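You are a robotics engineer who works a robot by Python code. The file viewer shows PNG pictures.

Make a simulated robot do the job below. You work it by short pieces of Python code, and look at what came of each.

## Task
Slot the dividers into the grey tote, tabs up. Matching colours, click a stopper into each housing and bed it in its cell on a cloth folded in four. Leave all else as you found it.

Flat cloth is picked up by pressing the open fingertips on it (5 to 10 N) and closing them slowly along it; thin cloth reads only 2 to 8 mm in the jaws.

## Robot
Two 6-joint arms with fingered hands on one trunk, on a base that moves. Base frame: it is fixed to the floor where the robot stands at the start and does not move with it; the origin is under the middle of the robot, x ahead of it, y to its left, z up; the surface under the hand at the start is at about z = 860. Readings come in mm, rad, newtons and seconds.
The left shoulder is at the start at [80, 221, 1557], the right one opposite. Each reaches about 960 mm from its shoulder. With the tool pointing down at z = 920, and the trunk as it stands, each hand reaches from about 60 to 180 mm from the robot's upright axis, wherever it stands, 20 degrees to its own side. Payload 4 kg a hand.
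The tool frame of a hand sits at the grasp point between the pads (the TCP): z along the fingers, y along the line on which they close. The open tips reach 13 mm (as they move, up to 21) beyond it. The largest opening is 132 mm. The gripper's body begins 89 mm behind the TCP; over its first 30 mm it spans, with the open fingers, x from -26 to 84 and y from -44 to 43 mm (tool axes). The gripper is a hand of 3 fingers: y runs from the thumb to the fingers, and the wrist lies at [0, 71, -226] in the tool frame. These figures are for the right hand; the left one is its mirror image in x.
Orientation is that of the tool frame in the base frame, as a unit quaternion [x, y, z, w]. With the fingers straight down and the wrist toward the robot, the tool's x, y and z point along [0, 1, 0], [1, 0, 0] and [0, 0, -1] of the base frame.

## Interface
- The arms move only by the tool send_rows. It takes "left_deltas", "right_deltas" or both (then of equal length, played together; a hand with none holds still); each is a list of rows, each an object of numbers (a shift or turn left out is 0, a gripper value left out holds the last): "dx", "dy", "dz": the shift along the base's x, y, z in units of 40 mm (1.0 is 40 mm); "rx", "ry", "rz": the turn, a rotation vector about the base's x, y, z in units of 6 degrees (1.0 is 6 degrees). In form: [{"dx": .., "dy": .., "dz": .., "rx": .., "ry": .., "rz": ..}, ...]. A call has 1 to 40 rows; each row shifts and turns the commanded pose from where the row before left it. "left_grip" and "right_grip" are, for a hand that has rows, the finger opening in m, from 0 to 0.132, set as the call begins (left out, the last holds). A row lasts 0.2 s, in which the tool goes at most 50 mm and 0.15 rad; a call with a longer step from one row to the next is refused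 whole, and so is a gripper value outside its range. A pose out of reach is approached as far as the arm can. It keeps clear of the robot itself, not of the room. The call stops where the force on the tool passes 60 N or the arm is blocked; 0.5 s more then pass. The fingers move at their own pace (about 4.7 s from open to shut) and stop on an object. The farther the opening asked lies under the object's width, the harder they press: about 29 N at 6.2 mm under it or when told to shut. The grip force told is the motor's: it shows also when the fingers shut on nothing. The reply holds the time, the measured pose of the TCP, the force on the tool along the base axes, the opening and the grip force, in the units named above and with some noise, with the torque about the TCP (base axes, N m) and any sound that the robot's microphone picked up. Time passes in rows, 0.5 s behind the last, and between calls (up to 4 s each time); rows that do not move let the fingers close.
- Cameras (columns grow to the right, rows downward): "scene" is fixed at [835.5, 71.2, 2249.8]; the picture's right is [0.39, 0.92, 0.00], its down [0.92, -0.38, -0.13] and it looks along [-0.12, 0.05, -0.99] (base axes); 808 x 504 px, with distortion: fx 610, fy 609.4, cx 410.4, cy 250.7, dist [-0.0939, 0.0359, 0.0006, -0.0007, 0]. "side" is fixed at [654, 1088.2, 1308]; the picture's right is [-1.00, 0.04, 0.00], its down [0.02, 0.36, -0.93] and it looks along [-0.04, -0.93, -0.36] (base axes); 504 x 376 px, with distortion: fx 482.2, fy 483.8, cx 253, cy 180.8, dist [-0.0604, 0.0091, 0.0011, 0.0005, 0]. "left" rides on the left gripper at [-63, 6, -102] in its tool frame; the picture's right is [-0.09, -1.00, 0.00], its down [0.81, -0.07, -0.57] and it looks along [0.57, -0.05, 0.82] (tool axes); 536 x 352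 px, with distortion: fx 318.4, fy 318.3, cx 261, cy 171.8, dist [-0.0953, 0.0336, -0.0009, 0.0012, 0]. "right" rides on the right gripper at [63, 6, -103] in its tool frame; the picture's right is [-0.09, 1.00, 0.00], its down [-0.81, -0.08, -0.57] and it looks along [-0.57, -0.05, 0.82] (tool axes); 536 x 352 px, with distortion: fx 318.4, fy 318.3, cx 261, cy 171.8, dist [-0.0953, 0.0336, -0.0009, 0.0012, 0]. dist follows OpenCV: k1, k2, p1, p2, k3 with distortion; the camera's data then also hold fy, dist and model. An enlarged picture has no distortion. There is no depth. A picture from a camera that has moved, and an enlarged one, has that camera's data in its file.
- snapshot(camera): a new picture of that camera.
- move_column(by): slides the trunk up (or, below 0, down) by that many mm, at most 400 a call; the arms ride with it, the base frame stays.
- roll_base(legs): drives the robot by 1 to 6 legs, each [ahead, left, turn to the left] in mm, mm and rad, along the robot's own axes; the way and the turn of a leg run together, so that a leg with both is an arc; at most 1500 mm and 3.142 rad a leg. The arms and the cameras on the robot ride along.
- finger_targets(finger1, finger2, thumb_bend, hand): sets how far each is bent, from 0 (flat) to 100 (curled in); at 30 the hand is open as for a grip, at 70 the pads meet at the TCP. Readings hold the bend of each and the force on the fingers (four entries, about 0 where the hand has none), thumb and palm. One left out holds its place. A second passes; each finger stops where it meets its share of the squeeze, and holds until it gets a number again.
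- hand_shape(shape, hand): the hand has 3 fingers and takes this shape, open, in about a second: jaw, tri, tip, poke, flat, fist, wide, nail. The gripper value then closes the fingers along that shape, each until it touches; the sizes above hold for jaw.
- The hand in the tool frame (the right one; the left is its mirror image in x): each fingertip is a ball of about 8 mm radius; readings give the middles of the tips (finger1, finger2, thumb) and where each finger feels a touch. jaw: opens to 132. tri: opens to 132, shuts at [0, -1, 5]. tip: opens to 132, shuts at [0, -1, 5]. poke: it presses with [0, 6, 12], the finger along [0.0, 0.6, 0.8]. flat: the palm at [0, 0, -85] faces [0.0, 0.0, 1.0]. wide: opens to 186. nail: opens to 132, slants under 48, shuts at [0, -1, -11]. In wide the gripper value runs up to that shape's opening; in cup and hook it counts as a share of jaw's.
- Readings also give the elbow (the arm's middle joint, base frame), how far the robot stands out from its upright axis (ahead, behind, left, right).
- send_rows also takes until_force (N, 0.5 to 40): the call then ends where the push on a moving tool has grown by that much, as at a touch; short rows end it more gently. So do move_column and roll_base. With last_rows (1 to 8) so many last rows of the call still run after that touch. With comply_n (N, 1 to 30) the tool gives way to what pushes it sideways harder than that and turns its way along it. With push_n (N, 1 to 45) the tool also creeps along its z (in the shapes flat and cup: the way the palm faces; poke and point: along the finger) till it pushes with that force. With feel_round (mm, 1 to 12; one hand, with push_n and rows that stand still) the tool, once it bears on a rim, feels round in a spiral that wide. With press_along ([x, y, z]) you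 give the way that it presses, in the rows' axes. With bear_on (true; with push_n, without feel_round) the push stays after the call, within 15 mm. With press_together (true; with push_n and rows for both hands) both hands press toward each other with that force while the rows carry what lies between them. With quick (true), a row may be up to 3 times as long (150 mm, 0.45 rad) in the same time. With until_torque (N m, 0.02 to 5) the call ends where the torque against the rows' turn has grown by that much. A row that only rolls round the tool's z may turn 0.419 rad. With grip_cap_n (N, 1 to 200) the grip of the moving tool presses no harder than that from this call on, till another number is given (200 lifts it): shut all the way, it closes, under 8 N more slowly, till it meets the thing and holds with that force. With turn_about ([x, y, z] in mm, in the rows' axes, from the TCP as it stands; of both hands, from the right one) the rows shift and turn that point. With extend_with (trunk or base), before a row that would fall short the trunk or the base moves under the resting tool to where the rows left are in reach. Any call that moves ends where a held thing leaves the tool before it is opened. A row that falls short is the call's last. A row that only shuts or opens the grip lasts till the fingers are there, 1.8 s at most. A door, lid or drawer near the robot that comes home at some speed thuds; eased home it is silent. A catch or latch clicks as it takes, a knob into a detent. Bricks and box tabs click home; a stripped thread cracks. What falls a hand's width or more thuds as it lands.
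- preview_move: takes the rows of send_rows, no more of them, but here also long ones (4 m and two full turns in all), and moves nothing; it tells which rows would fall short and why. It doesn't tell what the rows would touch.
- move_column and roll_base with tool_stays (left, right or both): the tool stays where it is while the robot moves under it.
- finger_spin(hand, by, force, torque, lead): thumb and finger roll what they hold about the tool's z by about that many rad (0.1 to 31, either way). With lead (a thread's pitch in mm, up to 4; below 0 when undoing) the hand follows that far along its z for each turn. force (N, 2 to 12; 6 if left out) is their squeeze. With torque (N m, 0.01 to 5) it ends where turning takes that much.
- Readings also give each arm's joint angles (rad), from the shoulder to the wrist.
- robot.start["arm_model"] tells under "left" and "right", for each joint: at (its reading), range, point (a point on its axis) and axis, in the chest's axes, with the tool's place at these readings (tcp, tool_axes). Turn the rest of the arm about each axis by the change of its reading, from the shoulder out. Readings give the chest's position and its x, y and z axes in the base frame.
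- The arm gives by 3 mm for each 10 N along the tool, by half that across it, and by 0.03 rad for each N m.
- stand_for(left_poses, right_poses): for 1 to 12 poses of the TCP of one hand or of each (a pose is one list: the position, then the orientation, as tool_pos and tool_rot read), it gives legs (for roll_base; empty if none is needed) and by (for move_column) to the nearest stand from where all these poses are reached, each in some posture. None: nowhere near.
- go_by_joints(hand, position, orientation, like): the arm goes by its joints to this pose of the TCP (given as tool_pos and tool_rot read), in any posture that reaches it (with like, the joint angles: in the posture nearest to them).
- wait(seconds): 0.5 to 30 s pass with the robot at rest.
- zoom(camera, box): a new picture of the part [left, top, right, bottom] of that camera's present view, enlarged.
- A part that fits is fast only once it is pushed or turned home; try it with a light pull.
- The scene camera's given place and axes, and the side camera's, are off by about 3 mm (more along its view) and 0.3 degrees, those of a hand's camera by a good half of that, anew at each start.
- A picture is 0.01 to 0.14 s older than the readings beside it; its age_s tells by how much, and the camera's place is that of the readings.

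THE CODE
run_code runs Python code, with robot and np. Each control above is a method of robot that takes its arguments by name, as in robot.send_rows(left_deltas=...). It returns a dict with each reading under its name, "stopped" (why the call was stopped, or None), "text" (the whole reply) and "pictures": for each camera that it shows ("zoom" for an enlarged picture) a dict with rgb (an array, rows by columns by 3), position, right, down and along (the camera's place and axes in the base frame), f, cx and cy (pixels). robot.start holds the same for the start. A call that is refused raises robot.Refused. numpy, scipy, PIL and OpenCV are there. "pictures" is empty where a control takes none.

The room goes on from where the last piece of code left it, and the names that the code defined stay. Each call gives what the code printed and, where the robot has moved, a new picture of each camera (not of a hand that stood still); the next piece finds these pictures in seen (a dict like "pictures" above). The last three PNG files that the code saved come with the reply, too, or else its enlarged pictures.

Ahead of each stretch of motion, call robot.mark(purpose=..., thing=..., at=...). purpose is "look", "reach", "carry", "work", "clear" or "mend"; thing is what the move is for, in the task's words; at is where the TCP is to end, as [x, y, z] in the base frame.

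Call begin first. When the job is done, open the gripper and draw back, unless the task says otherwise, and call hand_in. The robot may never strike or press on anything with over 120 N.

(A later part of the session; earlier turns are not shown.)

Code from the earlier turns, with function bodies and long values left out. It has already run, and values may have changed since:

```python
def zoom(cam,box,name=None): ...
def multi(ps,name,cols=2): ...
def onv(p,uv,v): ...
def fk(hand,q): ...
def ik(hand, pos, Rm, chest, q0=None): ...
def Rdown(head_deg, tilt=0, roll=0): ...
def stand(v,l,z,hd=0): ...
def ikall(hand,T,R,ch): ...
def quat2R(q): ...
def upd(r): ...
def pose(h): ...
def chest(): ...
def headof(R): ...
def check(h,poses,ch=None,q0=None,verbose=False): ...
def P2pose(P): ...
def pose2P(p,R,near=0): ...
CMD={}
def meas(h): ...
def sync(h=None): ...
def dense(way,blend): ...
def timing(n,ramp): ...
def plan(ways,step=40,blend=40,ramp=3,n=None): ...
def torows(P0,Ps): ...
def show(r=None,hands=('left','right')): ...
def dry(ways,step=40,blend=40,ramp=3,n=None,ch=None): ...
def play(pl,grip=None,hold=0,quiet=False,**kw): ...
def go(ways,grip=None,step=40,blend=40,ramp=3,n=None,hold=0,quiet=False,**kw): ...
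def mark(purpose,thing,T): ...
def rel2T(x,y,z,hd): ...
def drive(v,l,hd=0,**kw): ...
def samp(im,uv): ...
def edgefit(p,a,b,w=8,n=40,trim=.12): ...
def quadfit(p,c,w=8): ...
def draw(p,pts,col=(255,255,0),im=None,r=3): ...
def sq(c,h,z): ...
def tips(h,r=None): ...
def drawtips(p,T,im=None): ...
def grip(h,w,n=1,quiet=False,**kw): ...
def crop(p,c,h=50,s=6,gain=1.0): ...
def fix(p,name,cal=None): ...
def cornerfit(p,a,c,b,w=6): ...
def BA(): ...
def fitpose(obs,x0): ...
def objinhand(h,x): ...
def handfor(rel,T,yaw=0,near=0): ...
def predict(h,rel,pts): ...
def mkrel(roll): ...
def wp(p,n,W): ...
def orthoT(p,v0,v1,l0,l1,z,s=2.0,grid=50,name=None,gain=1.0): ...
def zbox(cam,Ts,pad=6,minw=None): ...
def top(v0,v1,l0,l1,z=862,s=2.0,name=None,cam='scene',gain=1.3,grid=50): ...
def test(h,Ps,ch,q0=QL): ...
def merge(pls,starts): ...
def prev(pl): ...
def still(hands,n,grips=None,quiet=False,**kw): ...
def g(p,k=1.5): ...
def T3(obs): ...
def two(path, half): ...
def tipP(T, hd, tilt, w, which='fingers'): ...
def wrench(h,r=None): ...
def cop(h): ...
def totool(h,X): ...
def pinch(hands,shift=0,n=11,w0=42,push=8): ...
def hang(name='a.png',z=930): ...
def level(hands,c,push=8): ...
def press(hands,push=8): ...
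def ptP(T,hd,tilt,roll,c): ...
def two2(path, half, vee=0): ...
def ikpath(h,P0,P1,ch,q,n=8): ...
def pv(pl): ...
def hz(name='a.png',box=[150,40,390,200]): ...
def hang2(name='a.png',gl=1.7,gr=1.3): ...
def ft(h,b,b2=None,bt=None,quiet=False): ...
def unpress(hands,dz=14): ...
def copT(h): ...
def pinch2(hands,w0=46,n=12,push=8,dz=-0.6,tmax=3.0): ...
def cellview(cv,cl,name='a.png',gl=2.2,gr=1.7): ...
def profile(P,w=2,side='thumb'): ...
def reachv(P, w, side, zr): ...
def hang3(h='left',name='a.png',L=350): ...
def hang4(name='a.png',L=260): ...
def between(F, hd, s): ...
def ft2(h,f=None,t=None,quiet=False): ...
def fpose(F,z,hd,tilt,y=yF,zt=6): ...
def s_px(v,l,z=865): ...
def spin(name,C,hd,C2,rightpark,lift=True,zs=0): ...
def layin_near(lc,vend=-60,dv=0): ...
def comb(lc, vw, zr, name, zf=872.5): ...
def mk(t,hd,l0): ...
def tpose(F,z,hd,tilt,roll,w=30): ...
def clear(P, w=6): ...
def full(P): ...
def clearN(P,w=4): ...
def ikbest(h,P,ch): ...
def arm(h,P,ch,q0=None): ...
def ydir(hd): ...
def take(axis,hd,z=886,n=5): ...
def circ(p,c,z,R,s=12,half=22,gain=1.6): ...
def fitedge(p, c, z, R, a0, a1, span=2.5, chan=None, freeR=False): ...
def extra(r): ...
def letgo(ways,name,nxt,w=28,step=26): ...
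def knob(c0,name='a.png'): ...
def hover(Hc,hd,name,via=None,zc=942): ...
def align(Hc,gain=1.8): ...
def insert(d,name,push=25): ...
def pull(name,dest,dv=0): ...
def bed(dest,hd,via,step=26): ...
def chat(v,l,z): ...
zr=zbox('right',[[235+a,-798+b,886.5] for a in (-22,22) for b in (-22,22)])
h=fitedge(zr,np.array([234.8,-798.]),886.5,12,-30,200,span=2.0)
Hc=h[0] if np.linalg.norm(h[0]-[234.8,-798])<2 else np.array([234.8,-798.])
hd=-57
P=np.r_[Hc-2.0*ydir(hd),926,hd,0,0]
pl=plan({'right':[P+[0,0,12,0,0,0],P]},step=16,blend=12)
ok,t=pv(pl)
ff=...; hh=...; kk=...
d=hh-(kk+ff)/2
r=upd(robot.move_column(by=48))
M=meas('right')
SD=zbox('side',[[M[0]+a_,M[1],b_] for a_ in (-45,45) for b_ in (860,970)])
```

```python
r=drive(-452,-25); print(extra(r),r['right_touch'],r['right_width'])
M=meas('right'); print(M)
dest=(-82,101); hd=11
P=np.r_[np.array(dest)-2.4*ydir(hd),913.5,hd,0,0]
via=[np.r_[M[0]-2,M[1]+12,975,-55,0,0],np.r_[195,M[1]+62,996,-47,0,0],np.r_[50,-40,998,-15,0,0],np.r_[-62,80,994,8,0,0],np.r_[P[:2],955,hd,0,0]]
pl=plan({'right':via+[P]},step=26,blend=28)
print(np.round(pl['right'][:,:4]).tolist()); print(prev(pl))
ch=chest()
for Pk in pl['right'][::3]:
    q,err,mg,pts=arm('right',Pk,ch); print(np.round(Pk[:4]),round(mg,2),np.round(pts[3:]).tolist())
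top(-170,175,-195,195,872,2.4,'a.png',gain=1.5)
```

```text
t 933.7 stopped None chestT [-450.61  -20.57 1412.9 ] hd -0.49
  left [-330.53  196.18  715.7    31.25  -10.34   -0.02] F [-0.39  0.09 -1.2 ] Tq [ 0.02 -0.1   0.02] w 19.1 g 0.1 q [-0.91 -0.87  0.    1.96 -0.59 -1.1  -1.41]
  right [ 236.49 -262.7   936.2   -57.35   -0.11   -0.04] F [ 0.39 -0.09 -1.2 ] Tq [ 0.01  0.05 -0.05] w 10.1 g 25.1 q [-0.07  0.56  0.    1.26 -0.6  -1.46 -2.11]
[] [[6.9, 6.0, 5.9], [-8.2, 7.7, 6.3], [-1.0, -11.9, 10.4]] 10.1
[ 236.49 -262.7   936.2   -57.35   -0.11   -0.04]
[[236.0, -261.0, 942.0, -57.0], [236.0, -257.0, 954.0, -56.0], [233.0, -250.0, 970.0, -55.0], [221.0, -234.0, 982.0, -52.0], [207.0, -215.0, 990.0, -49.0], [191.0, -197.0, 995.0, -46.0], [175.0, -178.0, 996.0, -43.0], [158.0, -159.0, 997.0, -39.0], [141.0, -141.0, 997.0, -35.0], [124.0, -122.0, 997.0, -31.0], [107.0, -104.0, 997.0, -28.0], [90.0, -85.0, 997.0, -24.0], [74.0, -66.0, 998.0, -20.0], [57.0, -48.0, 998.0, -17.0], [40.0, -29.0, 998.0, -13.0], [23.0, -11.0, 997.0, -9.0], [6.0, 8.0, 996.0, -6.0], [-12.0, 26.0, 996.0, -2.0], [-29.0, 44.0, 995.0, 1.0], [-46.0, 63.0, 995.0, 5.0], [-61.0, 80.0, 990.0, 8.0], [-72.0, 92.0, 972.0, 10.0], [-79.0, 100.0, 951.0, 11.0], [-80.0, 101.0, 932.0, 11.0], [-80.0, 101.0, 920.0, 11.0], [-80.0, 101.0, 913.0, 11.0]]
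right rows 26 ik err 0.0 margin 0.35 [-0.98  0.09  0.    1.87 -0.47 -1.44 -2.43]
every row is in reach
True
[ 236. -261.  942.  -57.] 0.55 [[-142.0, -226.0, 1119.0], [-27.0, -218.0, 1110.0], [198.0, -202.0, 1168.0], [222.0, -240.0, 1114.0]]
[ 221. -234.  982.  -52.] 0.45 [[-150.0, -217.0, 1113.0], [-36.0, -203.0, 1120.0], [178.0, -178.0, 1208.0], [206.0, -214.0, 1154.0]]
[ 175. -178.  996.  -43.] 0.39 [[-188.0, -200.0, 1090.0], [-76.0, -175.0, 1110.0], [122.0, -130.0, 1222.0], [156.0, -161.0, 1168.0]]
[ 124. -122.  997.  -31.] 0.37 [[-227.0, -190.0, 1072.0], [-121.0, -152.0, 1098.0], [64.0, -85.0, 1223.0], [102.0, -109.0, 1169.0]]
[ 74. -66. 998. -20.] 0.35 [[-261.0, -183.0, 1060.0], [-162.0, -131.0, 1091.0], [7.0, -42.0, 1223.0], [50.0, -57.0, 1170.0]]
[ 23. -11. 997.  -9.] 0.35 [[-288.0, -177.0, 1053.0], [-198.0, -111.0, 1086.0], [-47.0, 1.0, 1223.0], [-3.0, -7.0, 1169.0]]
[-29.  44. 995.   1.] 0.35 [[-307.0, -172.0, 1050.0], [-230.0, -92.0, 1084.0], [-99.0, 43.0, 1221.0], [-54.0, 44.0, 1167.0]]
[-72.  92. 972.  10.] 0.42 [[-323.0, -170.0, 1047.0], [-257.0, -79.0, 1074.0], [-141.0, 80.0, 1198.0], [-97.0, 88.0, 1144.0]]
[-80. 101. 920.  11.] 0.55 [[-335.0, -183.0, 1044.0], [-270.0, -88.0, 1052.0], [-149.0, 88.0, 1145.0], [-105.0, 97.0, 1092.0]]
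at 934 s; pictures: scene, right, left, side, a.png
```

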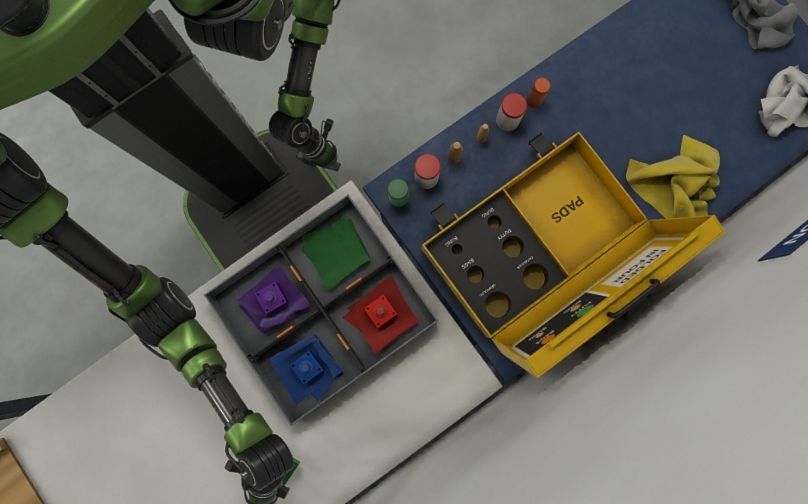

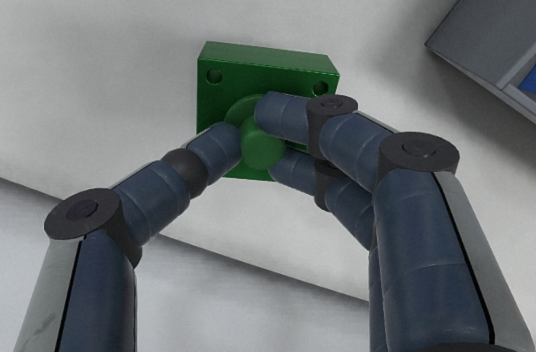

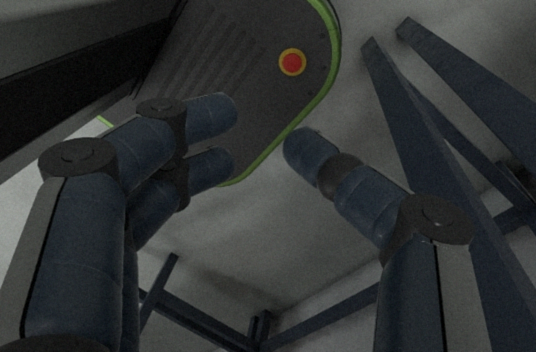

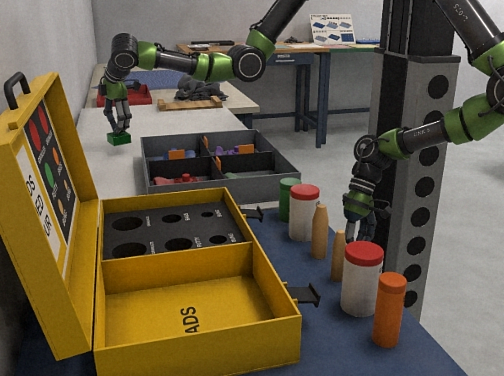

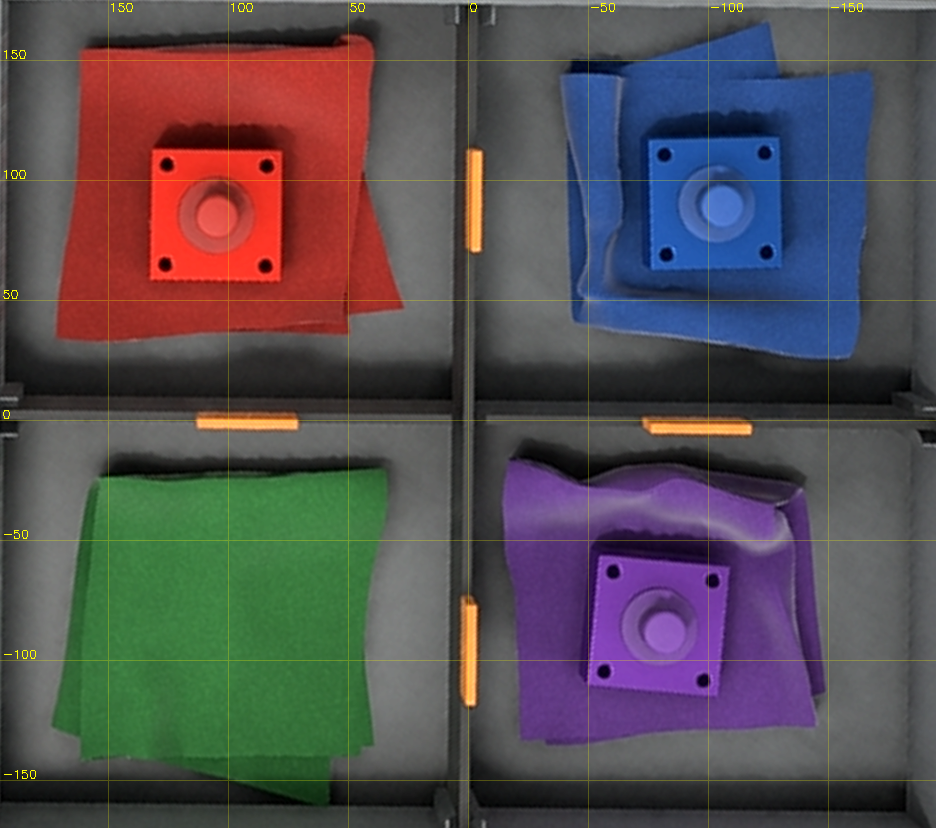

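```python
dest=(-81,99); hd=11
P=np.r_[np.array(dest)-2.4*ydir(hd),913.5,hd,0,0]
via=[np.r_[M[0]-2,M[1]+12,975,-55,0,0],np.r_[195,M[1]+62,996,-47,0,0],np.r_[50,-40,998,-15,0,0],np.r_[-62,80,994,8,0,0],np.r_[P[:2],955,hd,0,0]]
mark('carry','green housing with its stopper',np.r_[P[:2],909])
r=bed(dest,hd,via,step=26)
if r: 
    print(r['right_width'],r['right_touch'])
    cellview(-82,100,'a.png')
```

```text
[[236.0, -261.0, 942.0], [236.0, -257.0, 954.0], [233.0, -250.0, 970.0], [222.0, -234.0, 982.0], [207.0, -216.0, 990.0], [191.0, -197.0, 995.0], [175.0, -178.0, 996.0], [158.0, -160.0, 997.0], [141.0, -141.0, 997.0], [124.0, -123.0, 997.0], [108.0, -104.0, 997.0], [91.0, -85.0, 997.0], [74.0, -67.0, 998.0], [57.0, -48.0, 998.0], [40.0, -30.0, 998.0], [23.0, -11.0, 997.0], [6.0, 7.0, 996.0], [-11.0, 25.0, 996.0], [-28.0, 44.0, 995.0], [-45.0, 62.0, 995.0], [-61.0, 79.0, 990.0], [-71.0, 91.0, 973.0], [-78.0, 98.0, 951.0], [-79.0, 99.0, 932.0], [-79.0, 99.0, 920.0], [-79.0, 99.0, 914.0]]
right rows 26 ik err 0.0 margin 0.35 [-0.97  0.09  0.    1.88 -0.47 -1.44 -2.43]
every row is in reach
[-78.77 100.02 913.1   10.99   0.13  -0.22] None []
t 940.9 stopped None chestT [-452.33  -20.47 1412.9 ] hd -0.51
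  right [-78.23  99.69 908.5   10.99   0.07  -0.32] F [1.07 0.16 3.6 ] Tq [ 0.02  0.03 -0.04] w 10.1 g 25.2 q [-0.97  0.08  0.    1.88 -0.47 -1.42 -2.42]
  > right joints allow a turn about the tool's z of: [1.047, -0.524]
[] [0.12, 0.02, 0.26]
10.1 [[7.0, 6.0, 6.3], [-7.5, 8.0, 7.9], [-1.5, -12.8, 10.2]]
at 941 s; pictures: scene, right, side, a.png
```

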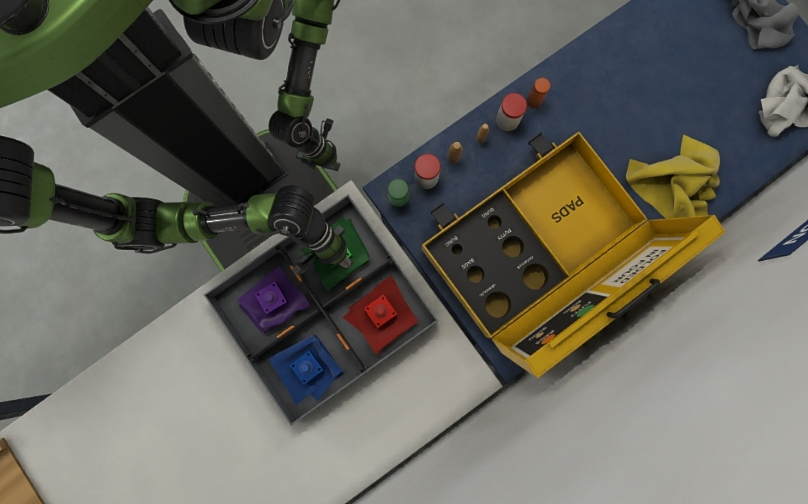

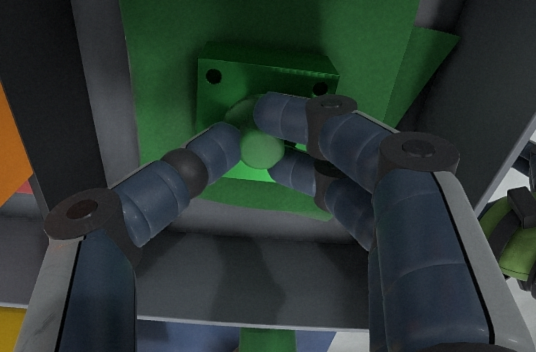

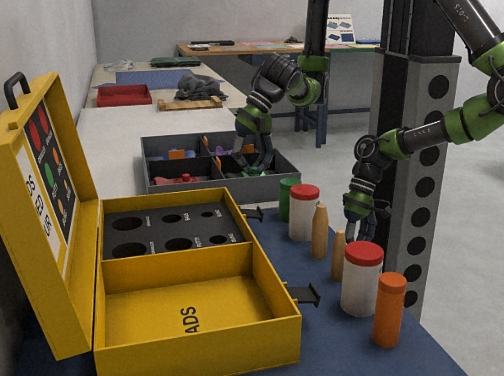

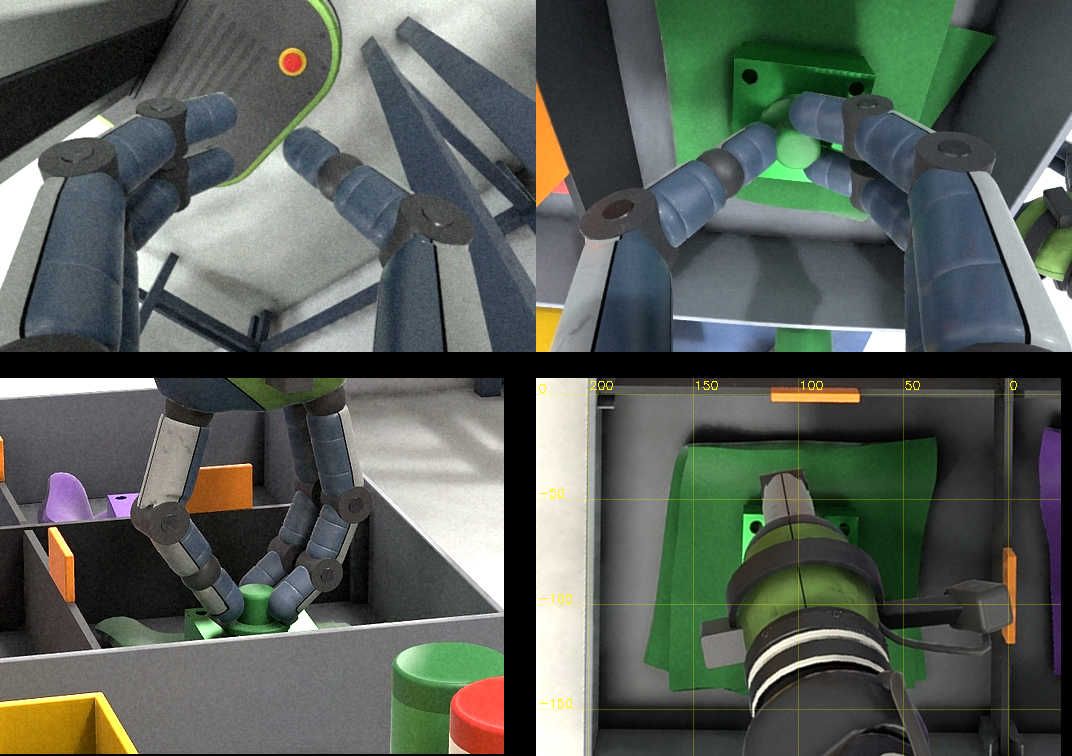

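```python
sync('right'); C0=CMD['right'].copy()
E=np.r_[-40,-330,1040,-35,0,0]
ch=chest()
for Pk in ([-70,90,1000,8,0,0],[-50,-100,1030,-15,0,0],E):
    q,err,mg,pts=arm('right',np.array(Pk,float),ch); print(np.round(q,2),round(err,1),round(mg,2),np.round(pts[3]))
mark('clear','green housing with its stopper',E)
pl={'right':np.array([C0+[0,0,d,0,0,0] for d in (1.2,1.8,2.2,4)])}
r=play(pl,grip={'right':28},quiet=True); print('open',r['right_width'],r['stopped'],meas('right'))
if not r['stopped'] and r['right_width']>22:
    CMD['right'][2]=meas('right')[2]
    pl=plan({'right':[C0+[0,0,75,0,0,0],np.r_[-60,20,1015,0,0,0],E]},step=36,blend=26)
    ok,t=pv(pl); print(t)
    if ok:
        r=play(pl,grip={'right':70},hold=1); print(extra(r))
top(-175,185,-200,200,872,2.4,'a.png',gain=1.5)
```

```text
[-0.94  0.18  0.    2.03 -0.48 -1.67 -2.53] 0.0 0.34 [-316. -159. 1051.]
[-0.56  0.    0.    2.36 -0.5  -1.81 -2.59] 0.0 0.2 [-345. -223. 1038.]
[ 0.15 -0.03  0.    2.43 -0.29 -1.75 -2.84] 0.0 0.13 [-352. -247. 1037.]
open 28.9 None [-78.15  99.15 910.2   10.99   0.13  -0.22]
every row is in reach
right fingertips at the last pose, as now bent (base frame): [[721.0, -429.0, 1035.0], [730.0, -407.0, 1035.0], [768.0, -435.0, 1036.0]]
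t 947.0 stopped None chestT [-452.17  -21.54 1412.9 ] hd -0.50
  right [ -40.03 -331.45 1040.    -34.76   -0.32    0.06] F [-0.27  0.58 -0.2 ] Tq [-0.12 -0.03 -0.07] w 69.0 g 0.0 q [ 0.16 -0.04  0.    2.44 -0.28 -1.76 -2.85]
  > right joints allow a turn about the tool's z of: [0.698, -0.175]
[]
at 947 s; pictures: scene, right, side, a.png
```

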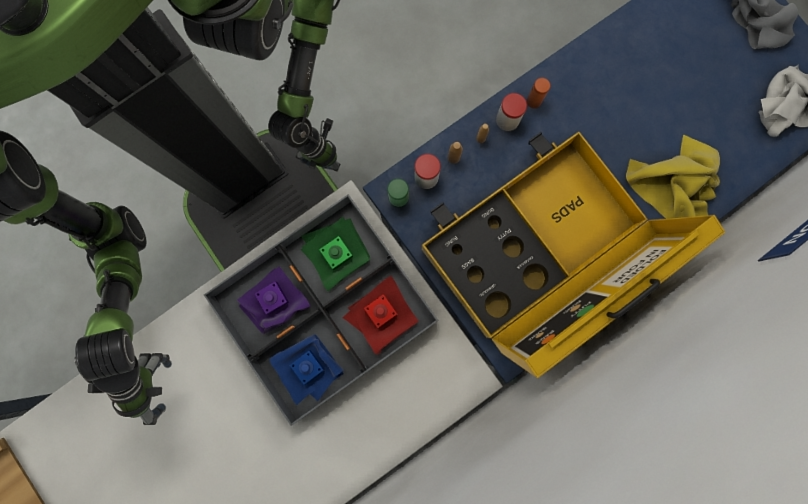

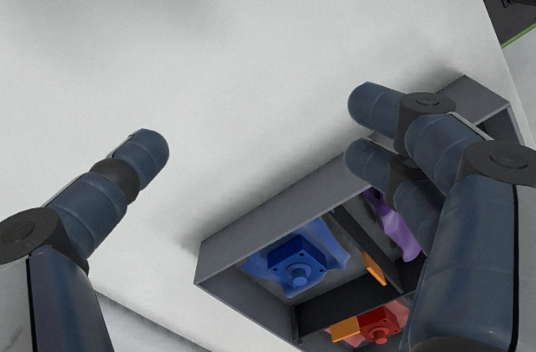

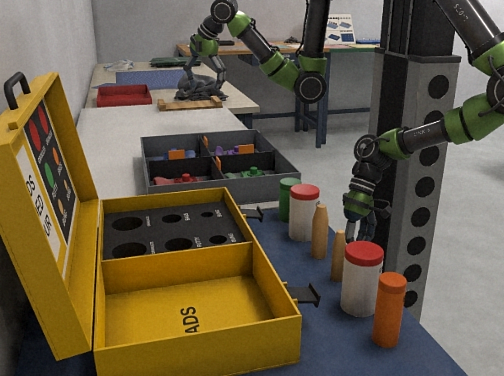

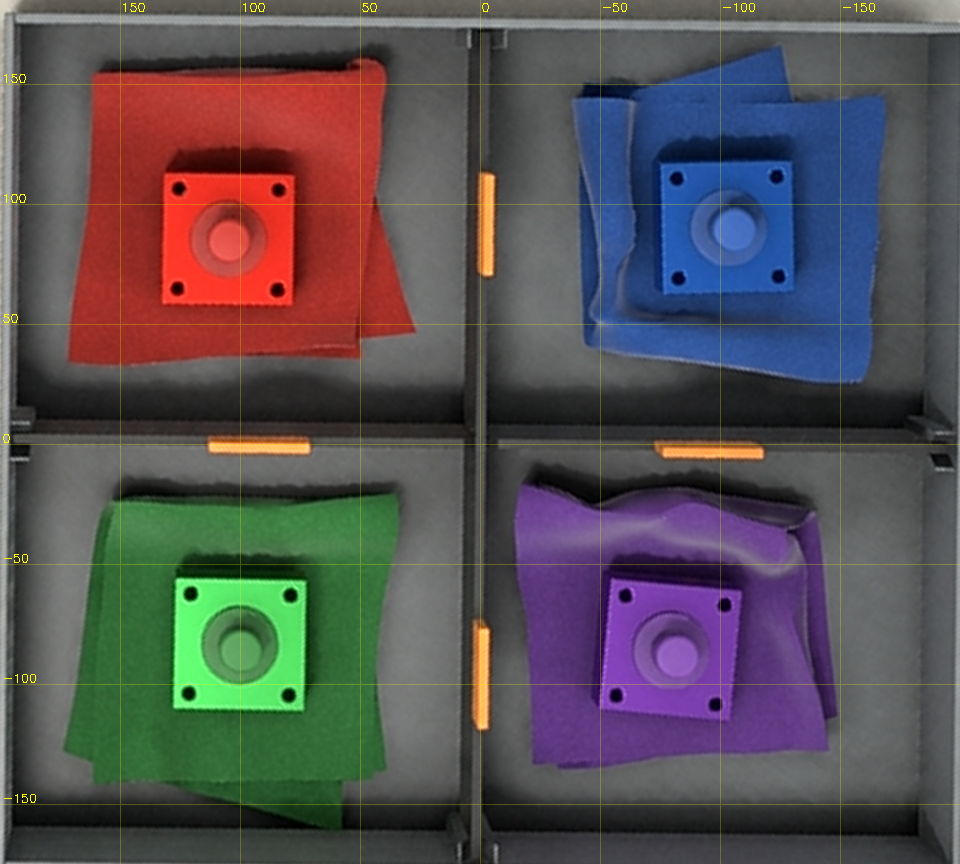

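```python
from PIL import Image
SD=zbox('side',[[a,b,c] for a in (-180,190) for b in (-190,190) for c in (860,940)])
RT=zoom('right',[190,170,440,352])
multi([g(SD,1.7),g(RT,1.8)],'a.png')
s0=robot.start['pictures']
n1=robot.snapshot(camera='scene')['pictures']['scene']; n2=robot.snapshot(camera='side')['pictures']['side']
Image.fromarray(np.vstack([s0['scene']['rgb'],n1['rgb']]).astype('uint8')).save('b.png')
Image.fromarray(np.hstack([s0['side']['rgb'],n2['rgb']]).astype('uint8')).save('c.png')
```

```text
at 947 s; pictures: a.png, b.png, c.png
```

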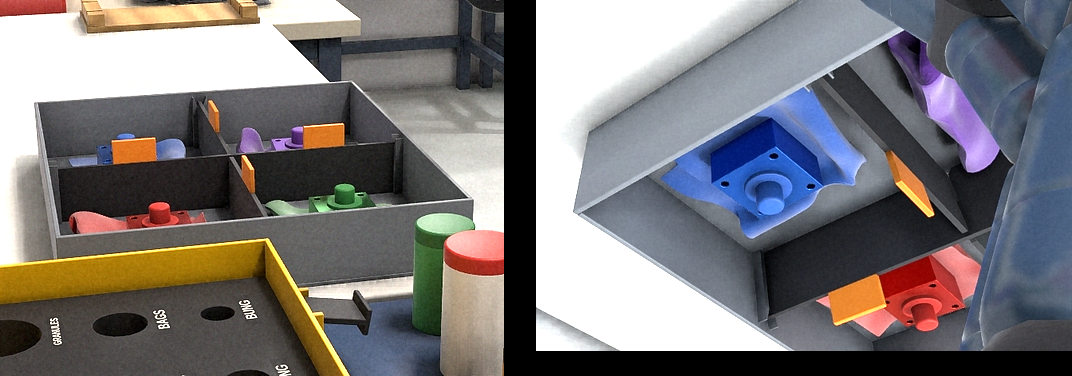

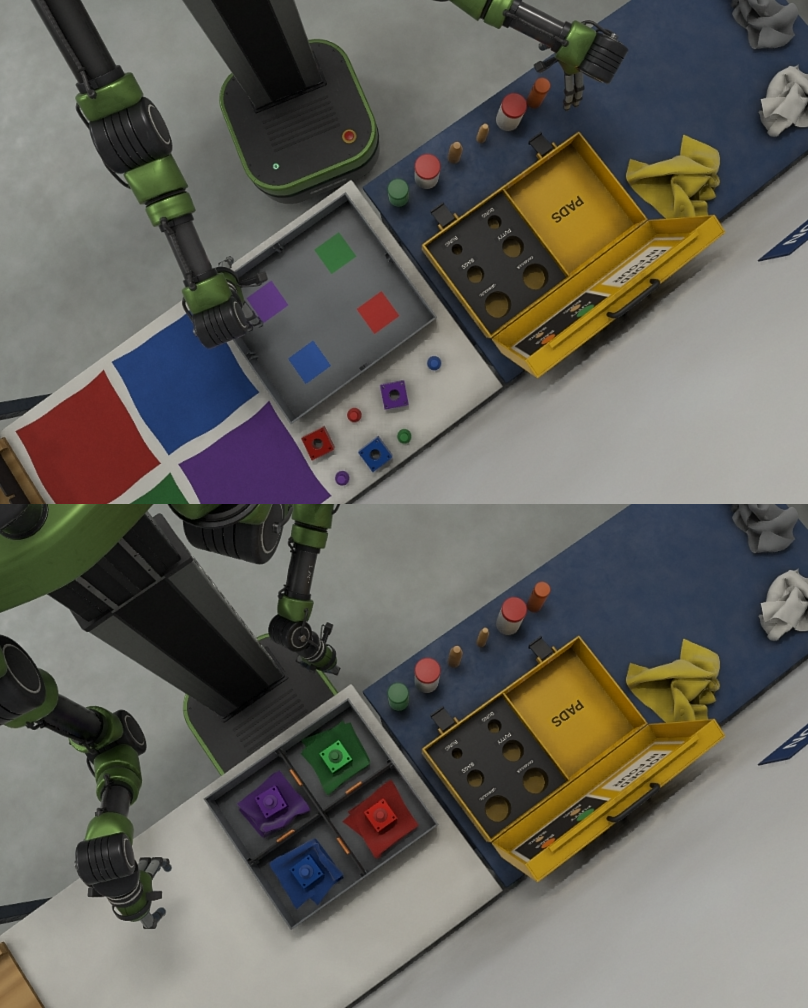

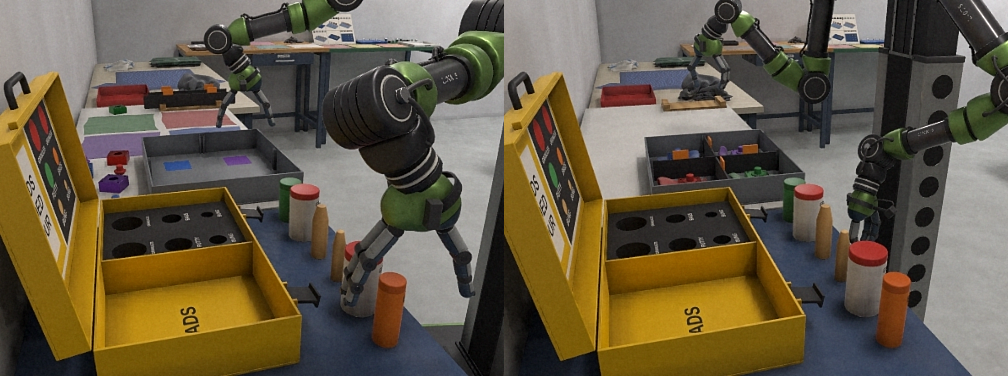

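```python
import cv2
a=s0['scene']['rgb'][420:504,0:84]; b=n1['rgb'][420:504,0:84]
c=s0['side']['rgb'][70:126,135:247]; d_=n2['rgb'][70:126,135:247]
up=lambda x,k: cv2.resize(np.ascontiguousarray(x).astype('uint8'),None,fx=k,fy=k,interpolation=cv2.INTER_CUBIC)
Image.fromarray(np.vstack([np.hstack([up(a,6),up(b,6)]),np.hstack([up(c,4.5),up(d_,4.5)])])).save('a.png')
```

```text
at 947 s; pictures: a.png
```

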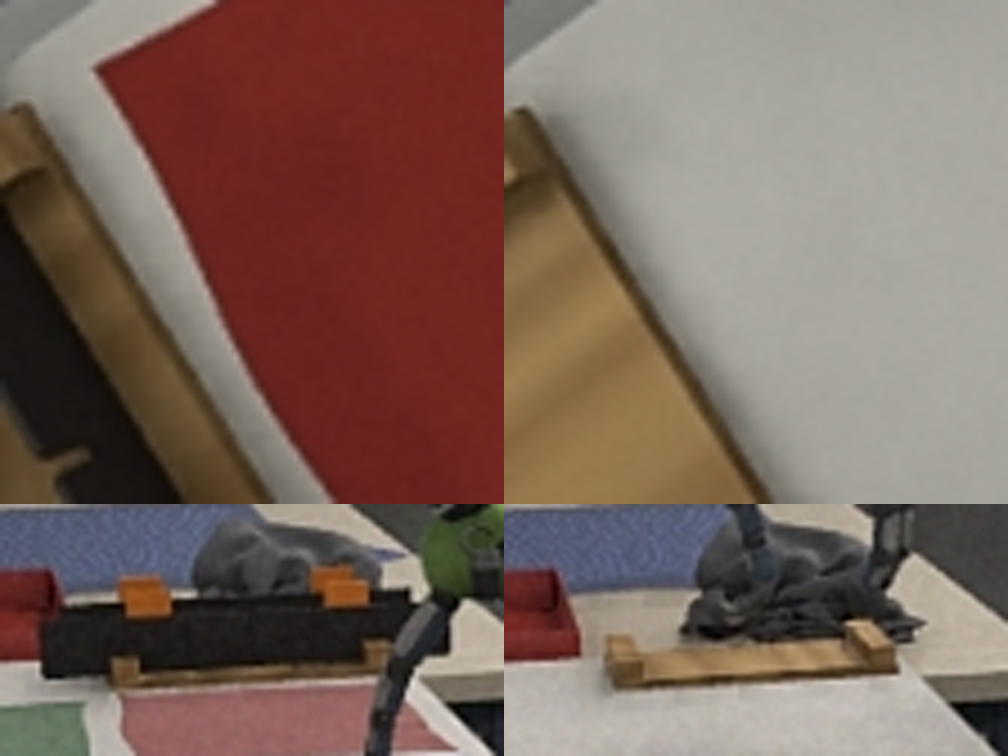

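Request:
hand_in()

```text
Handed in.
```

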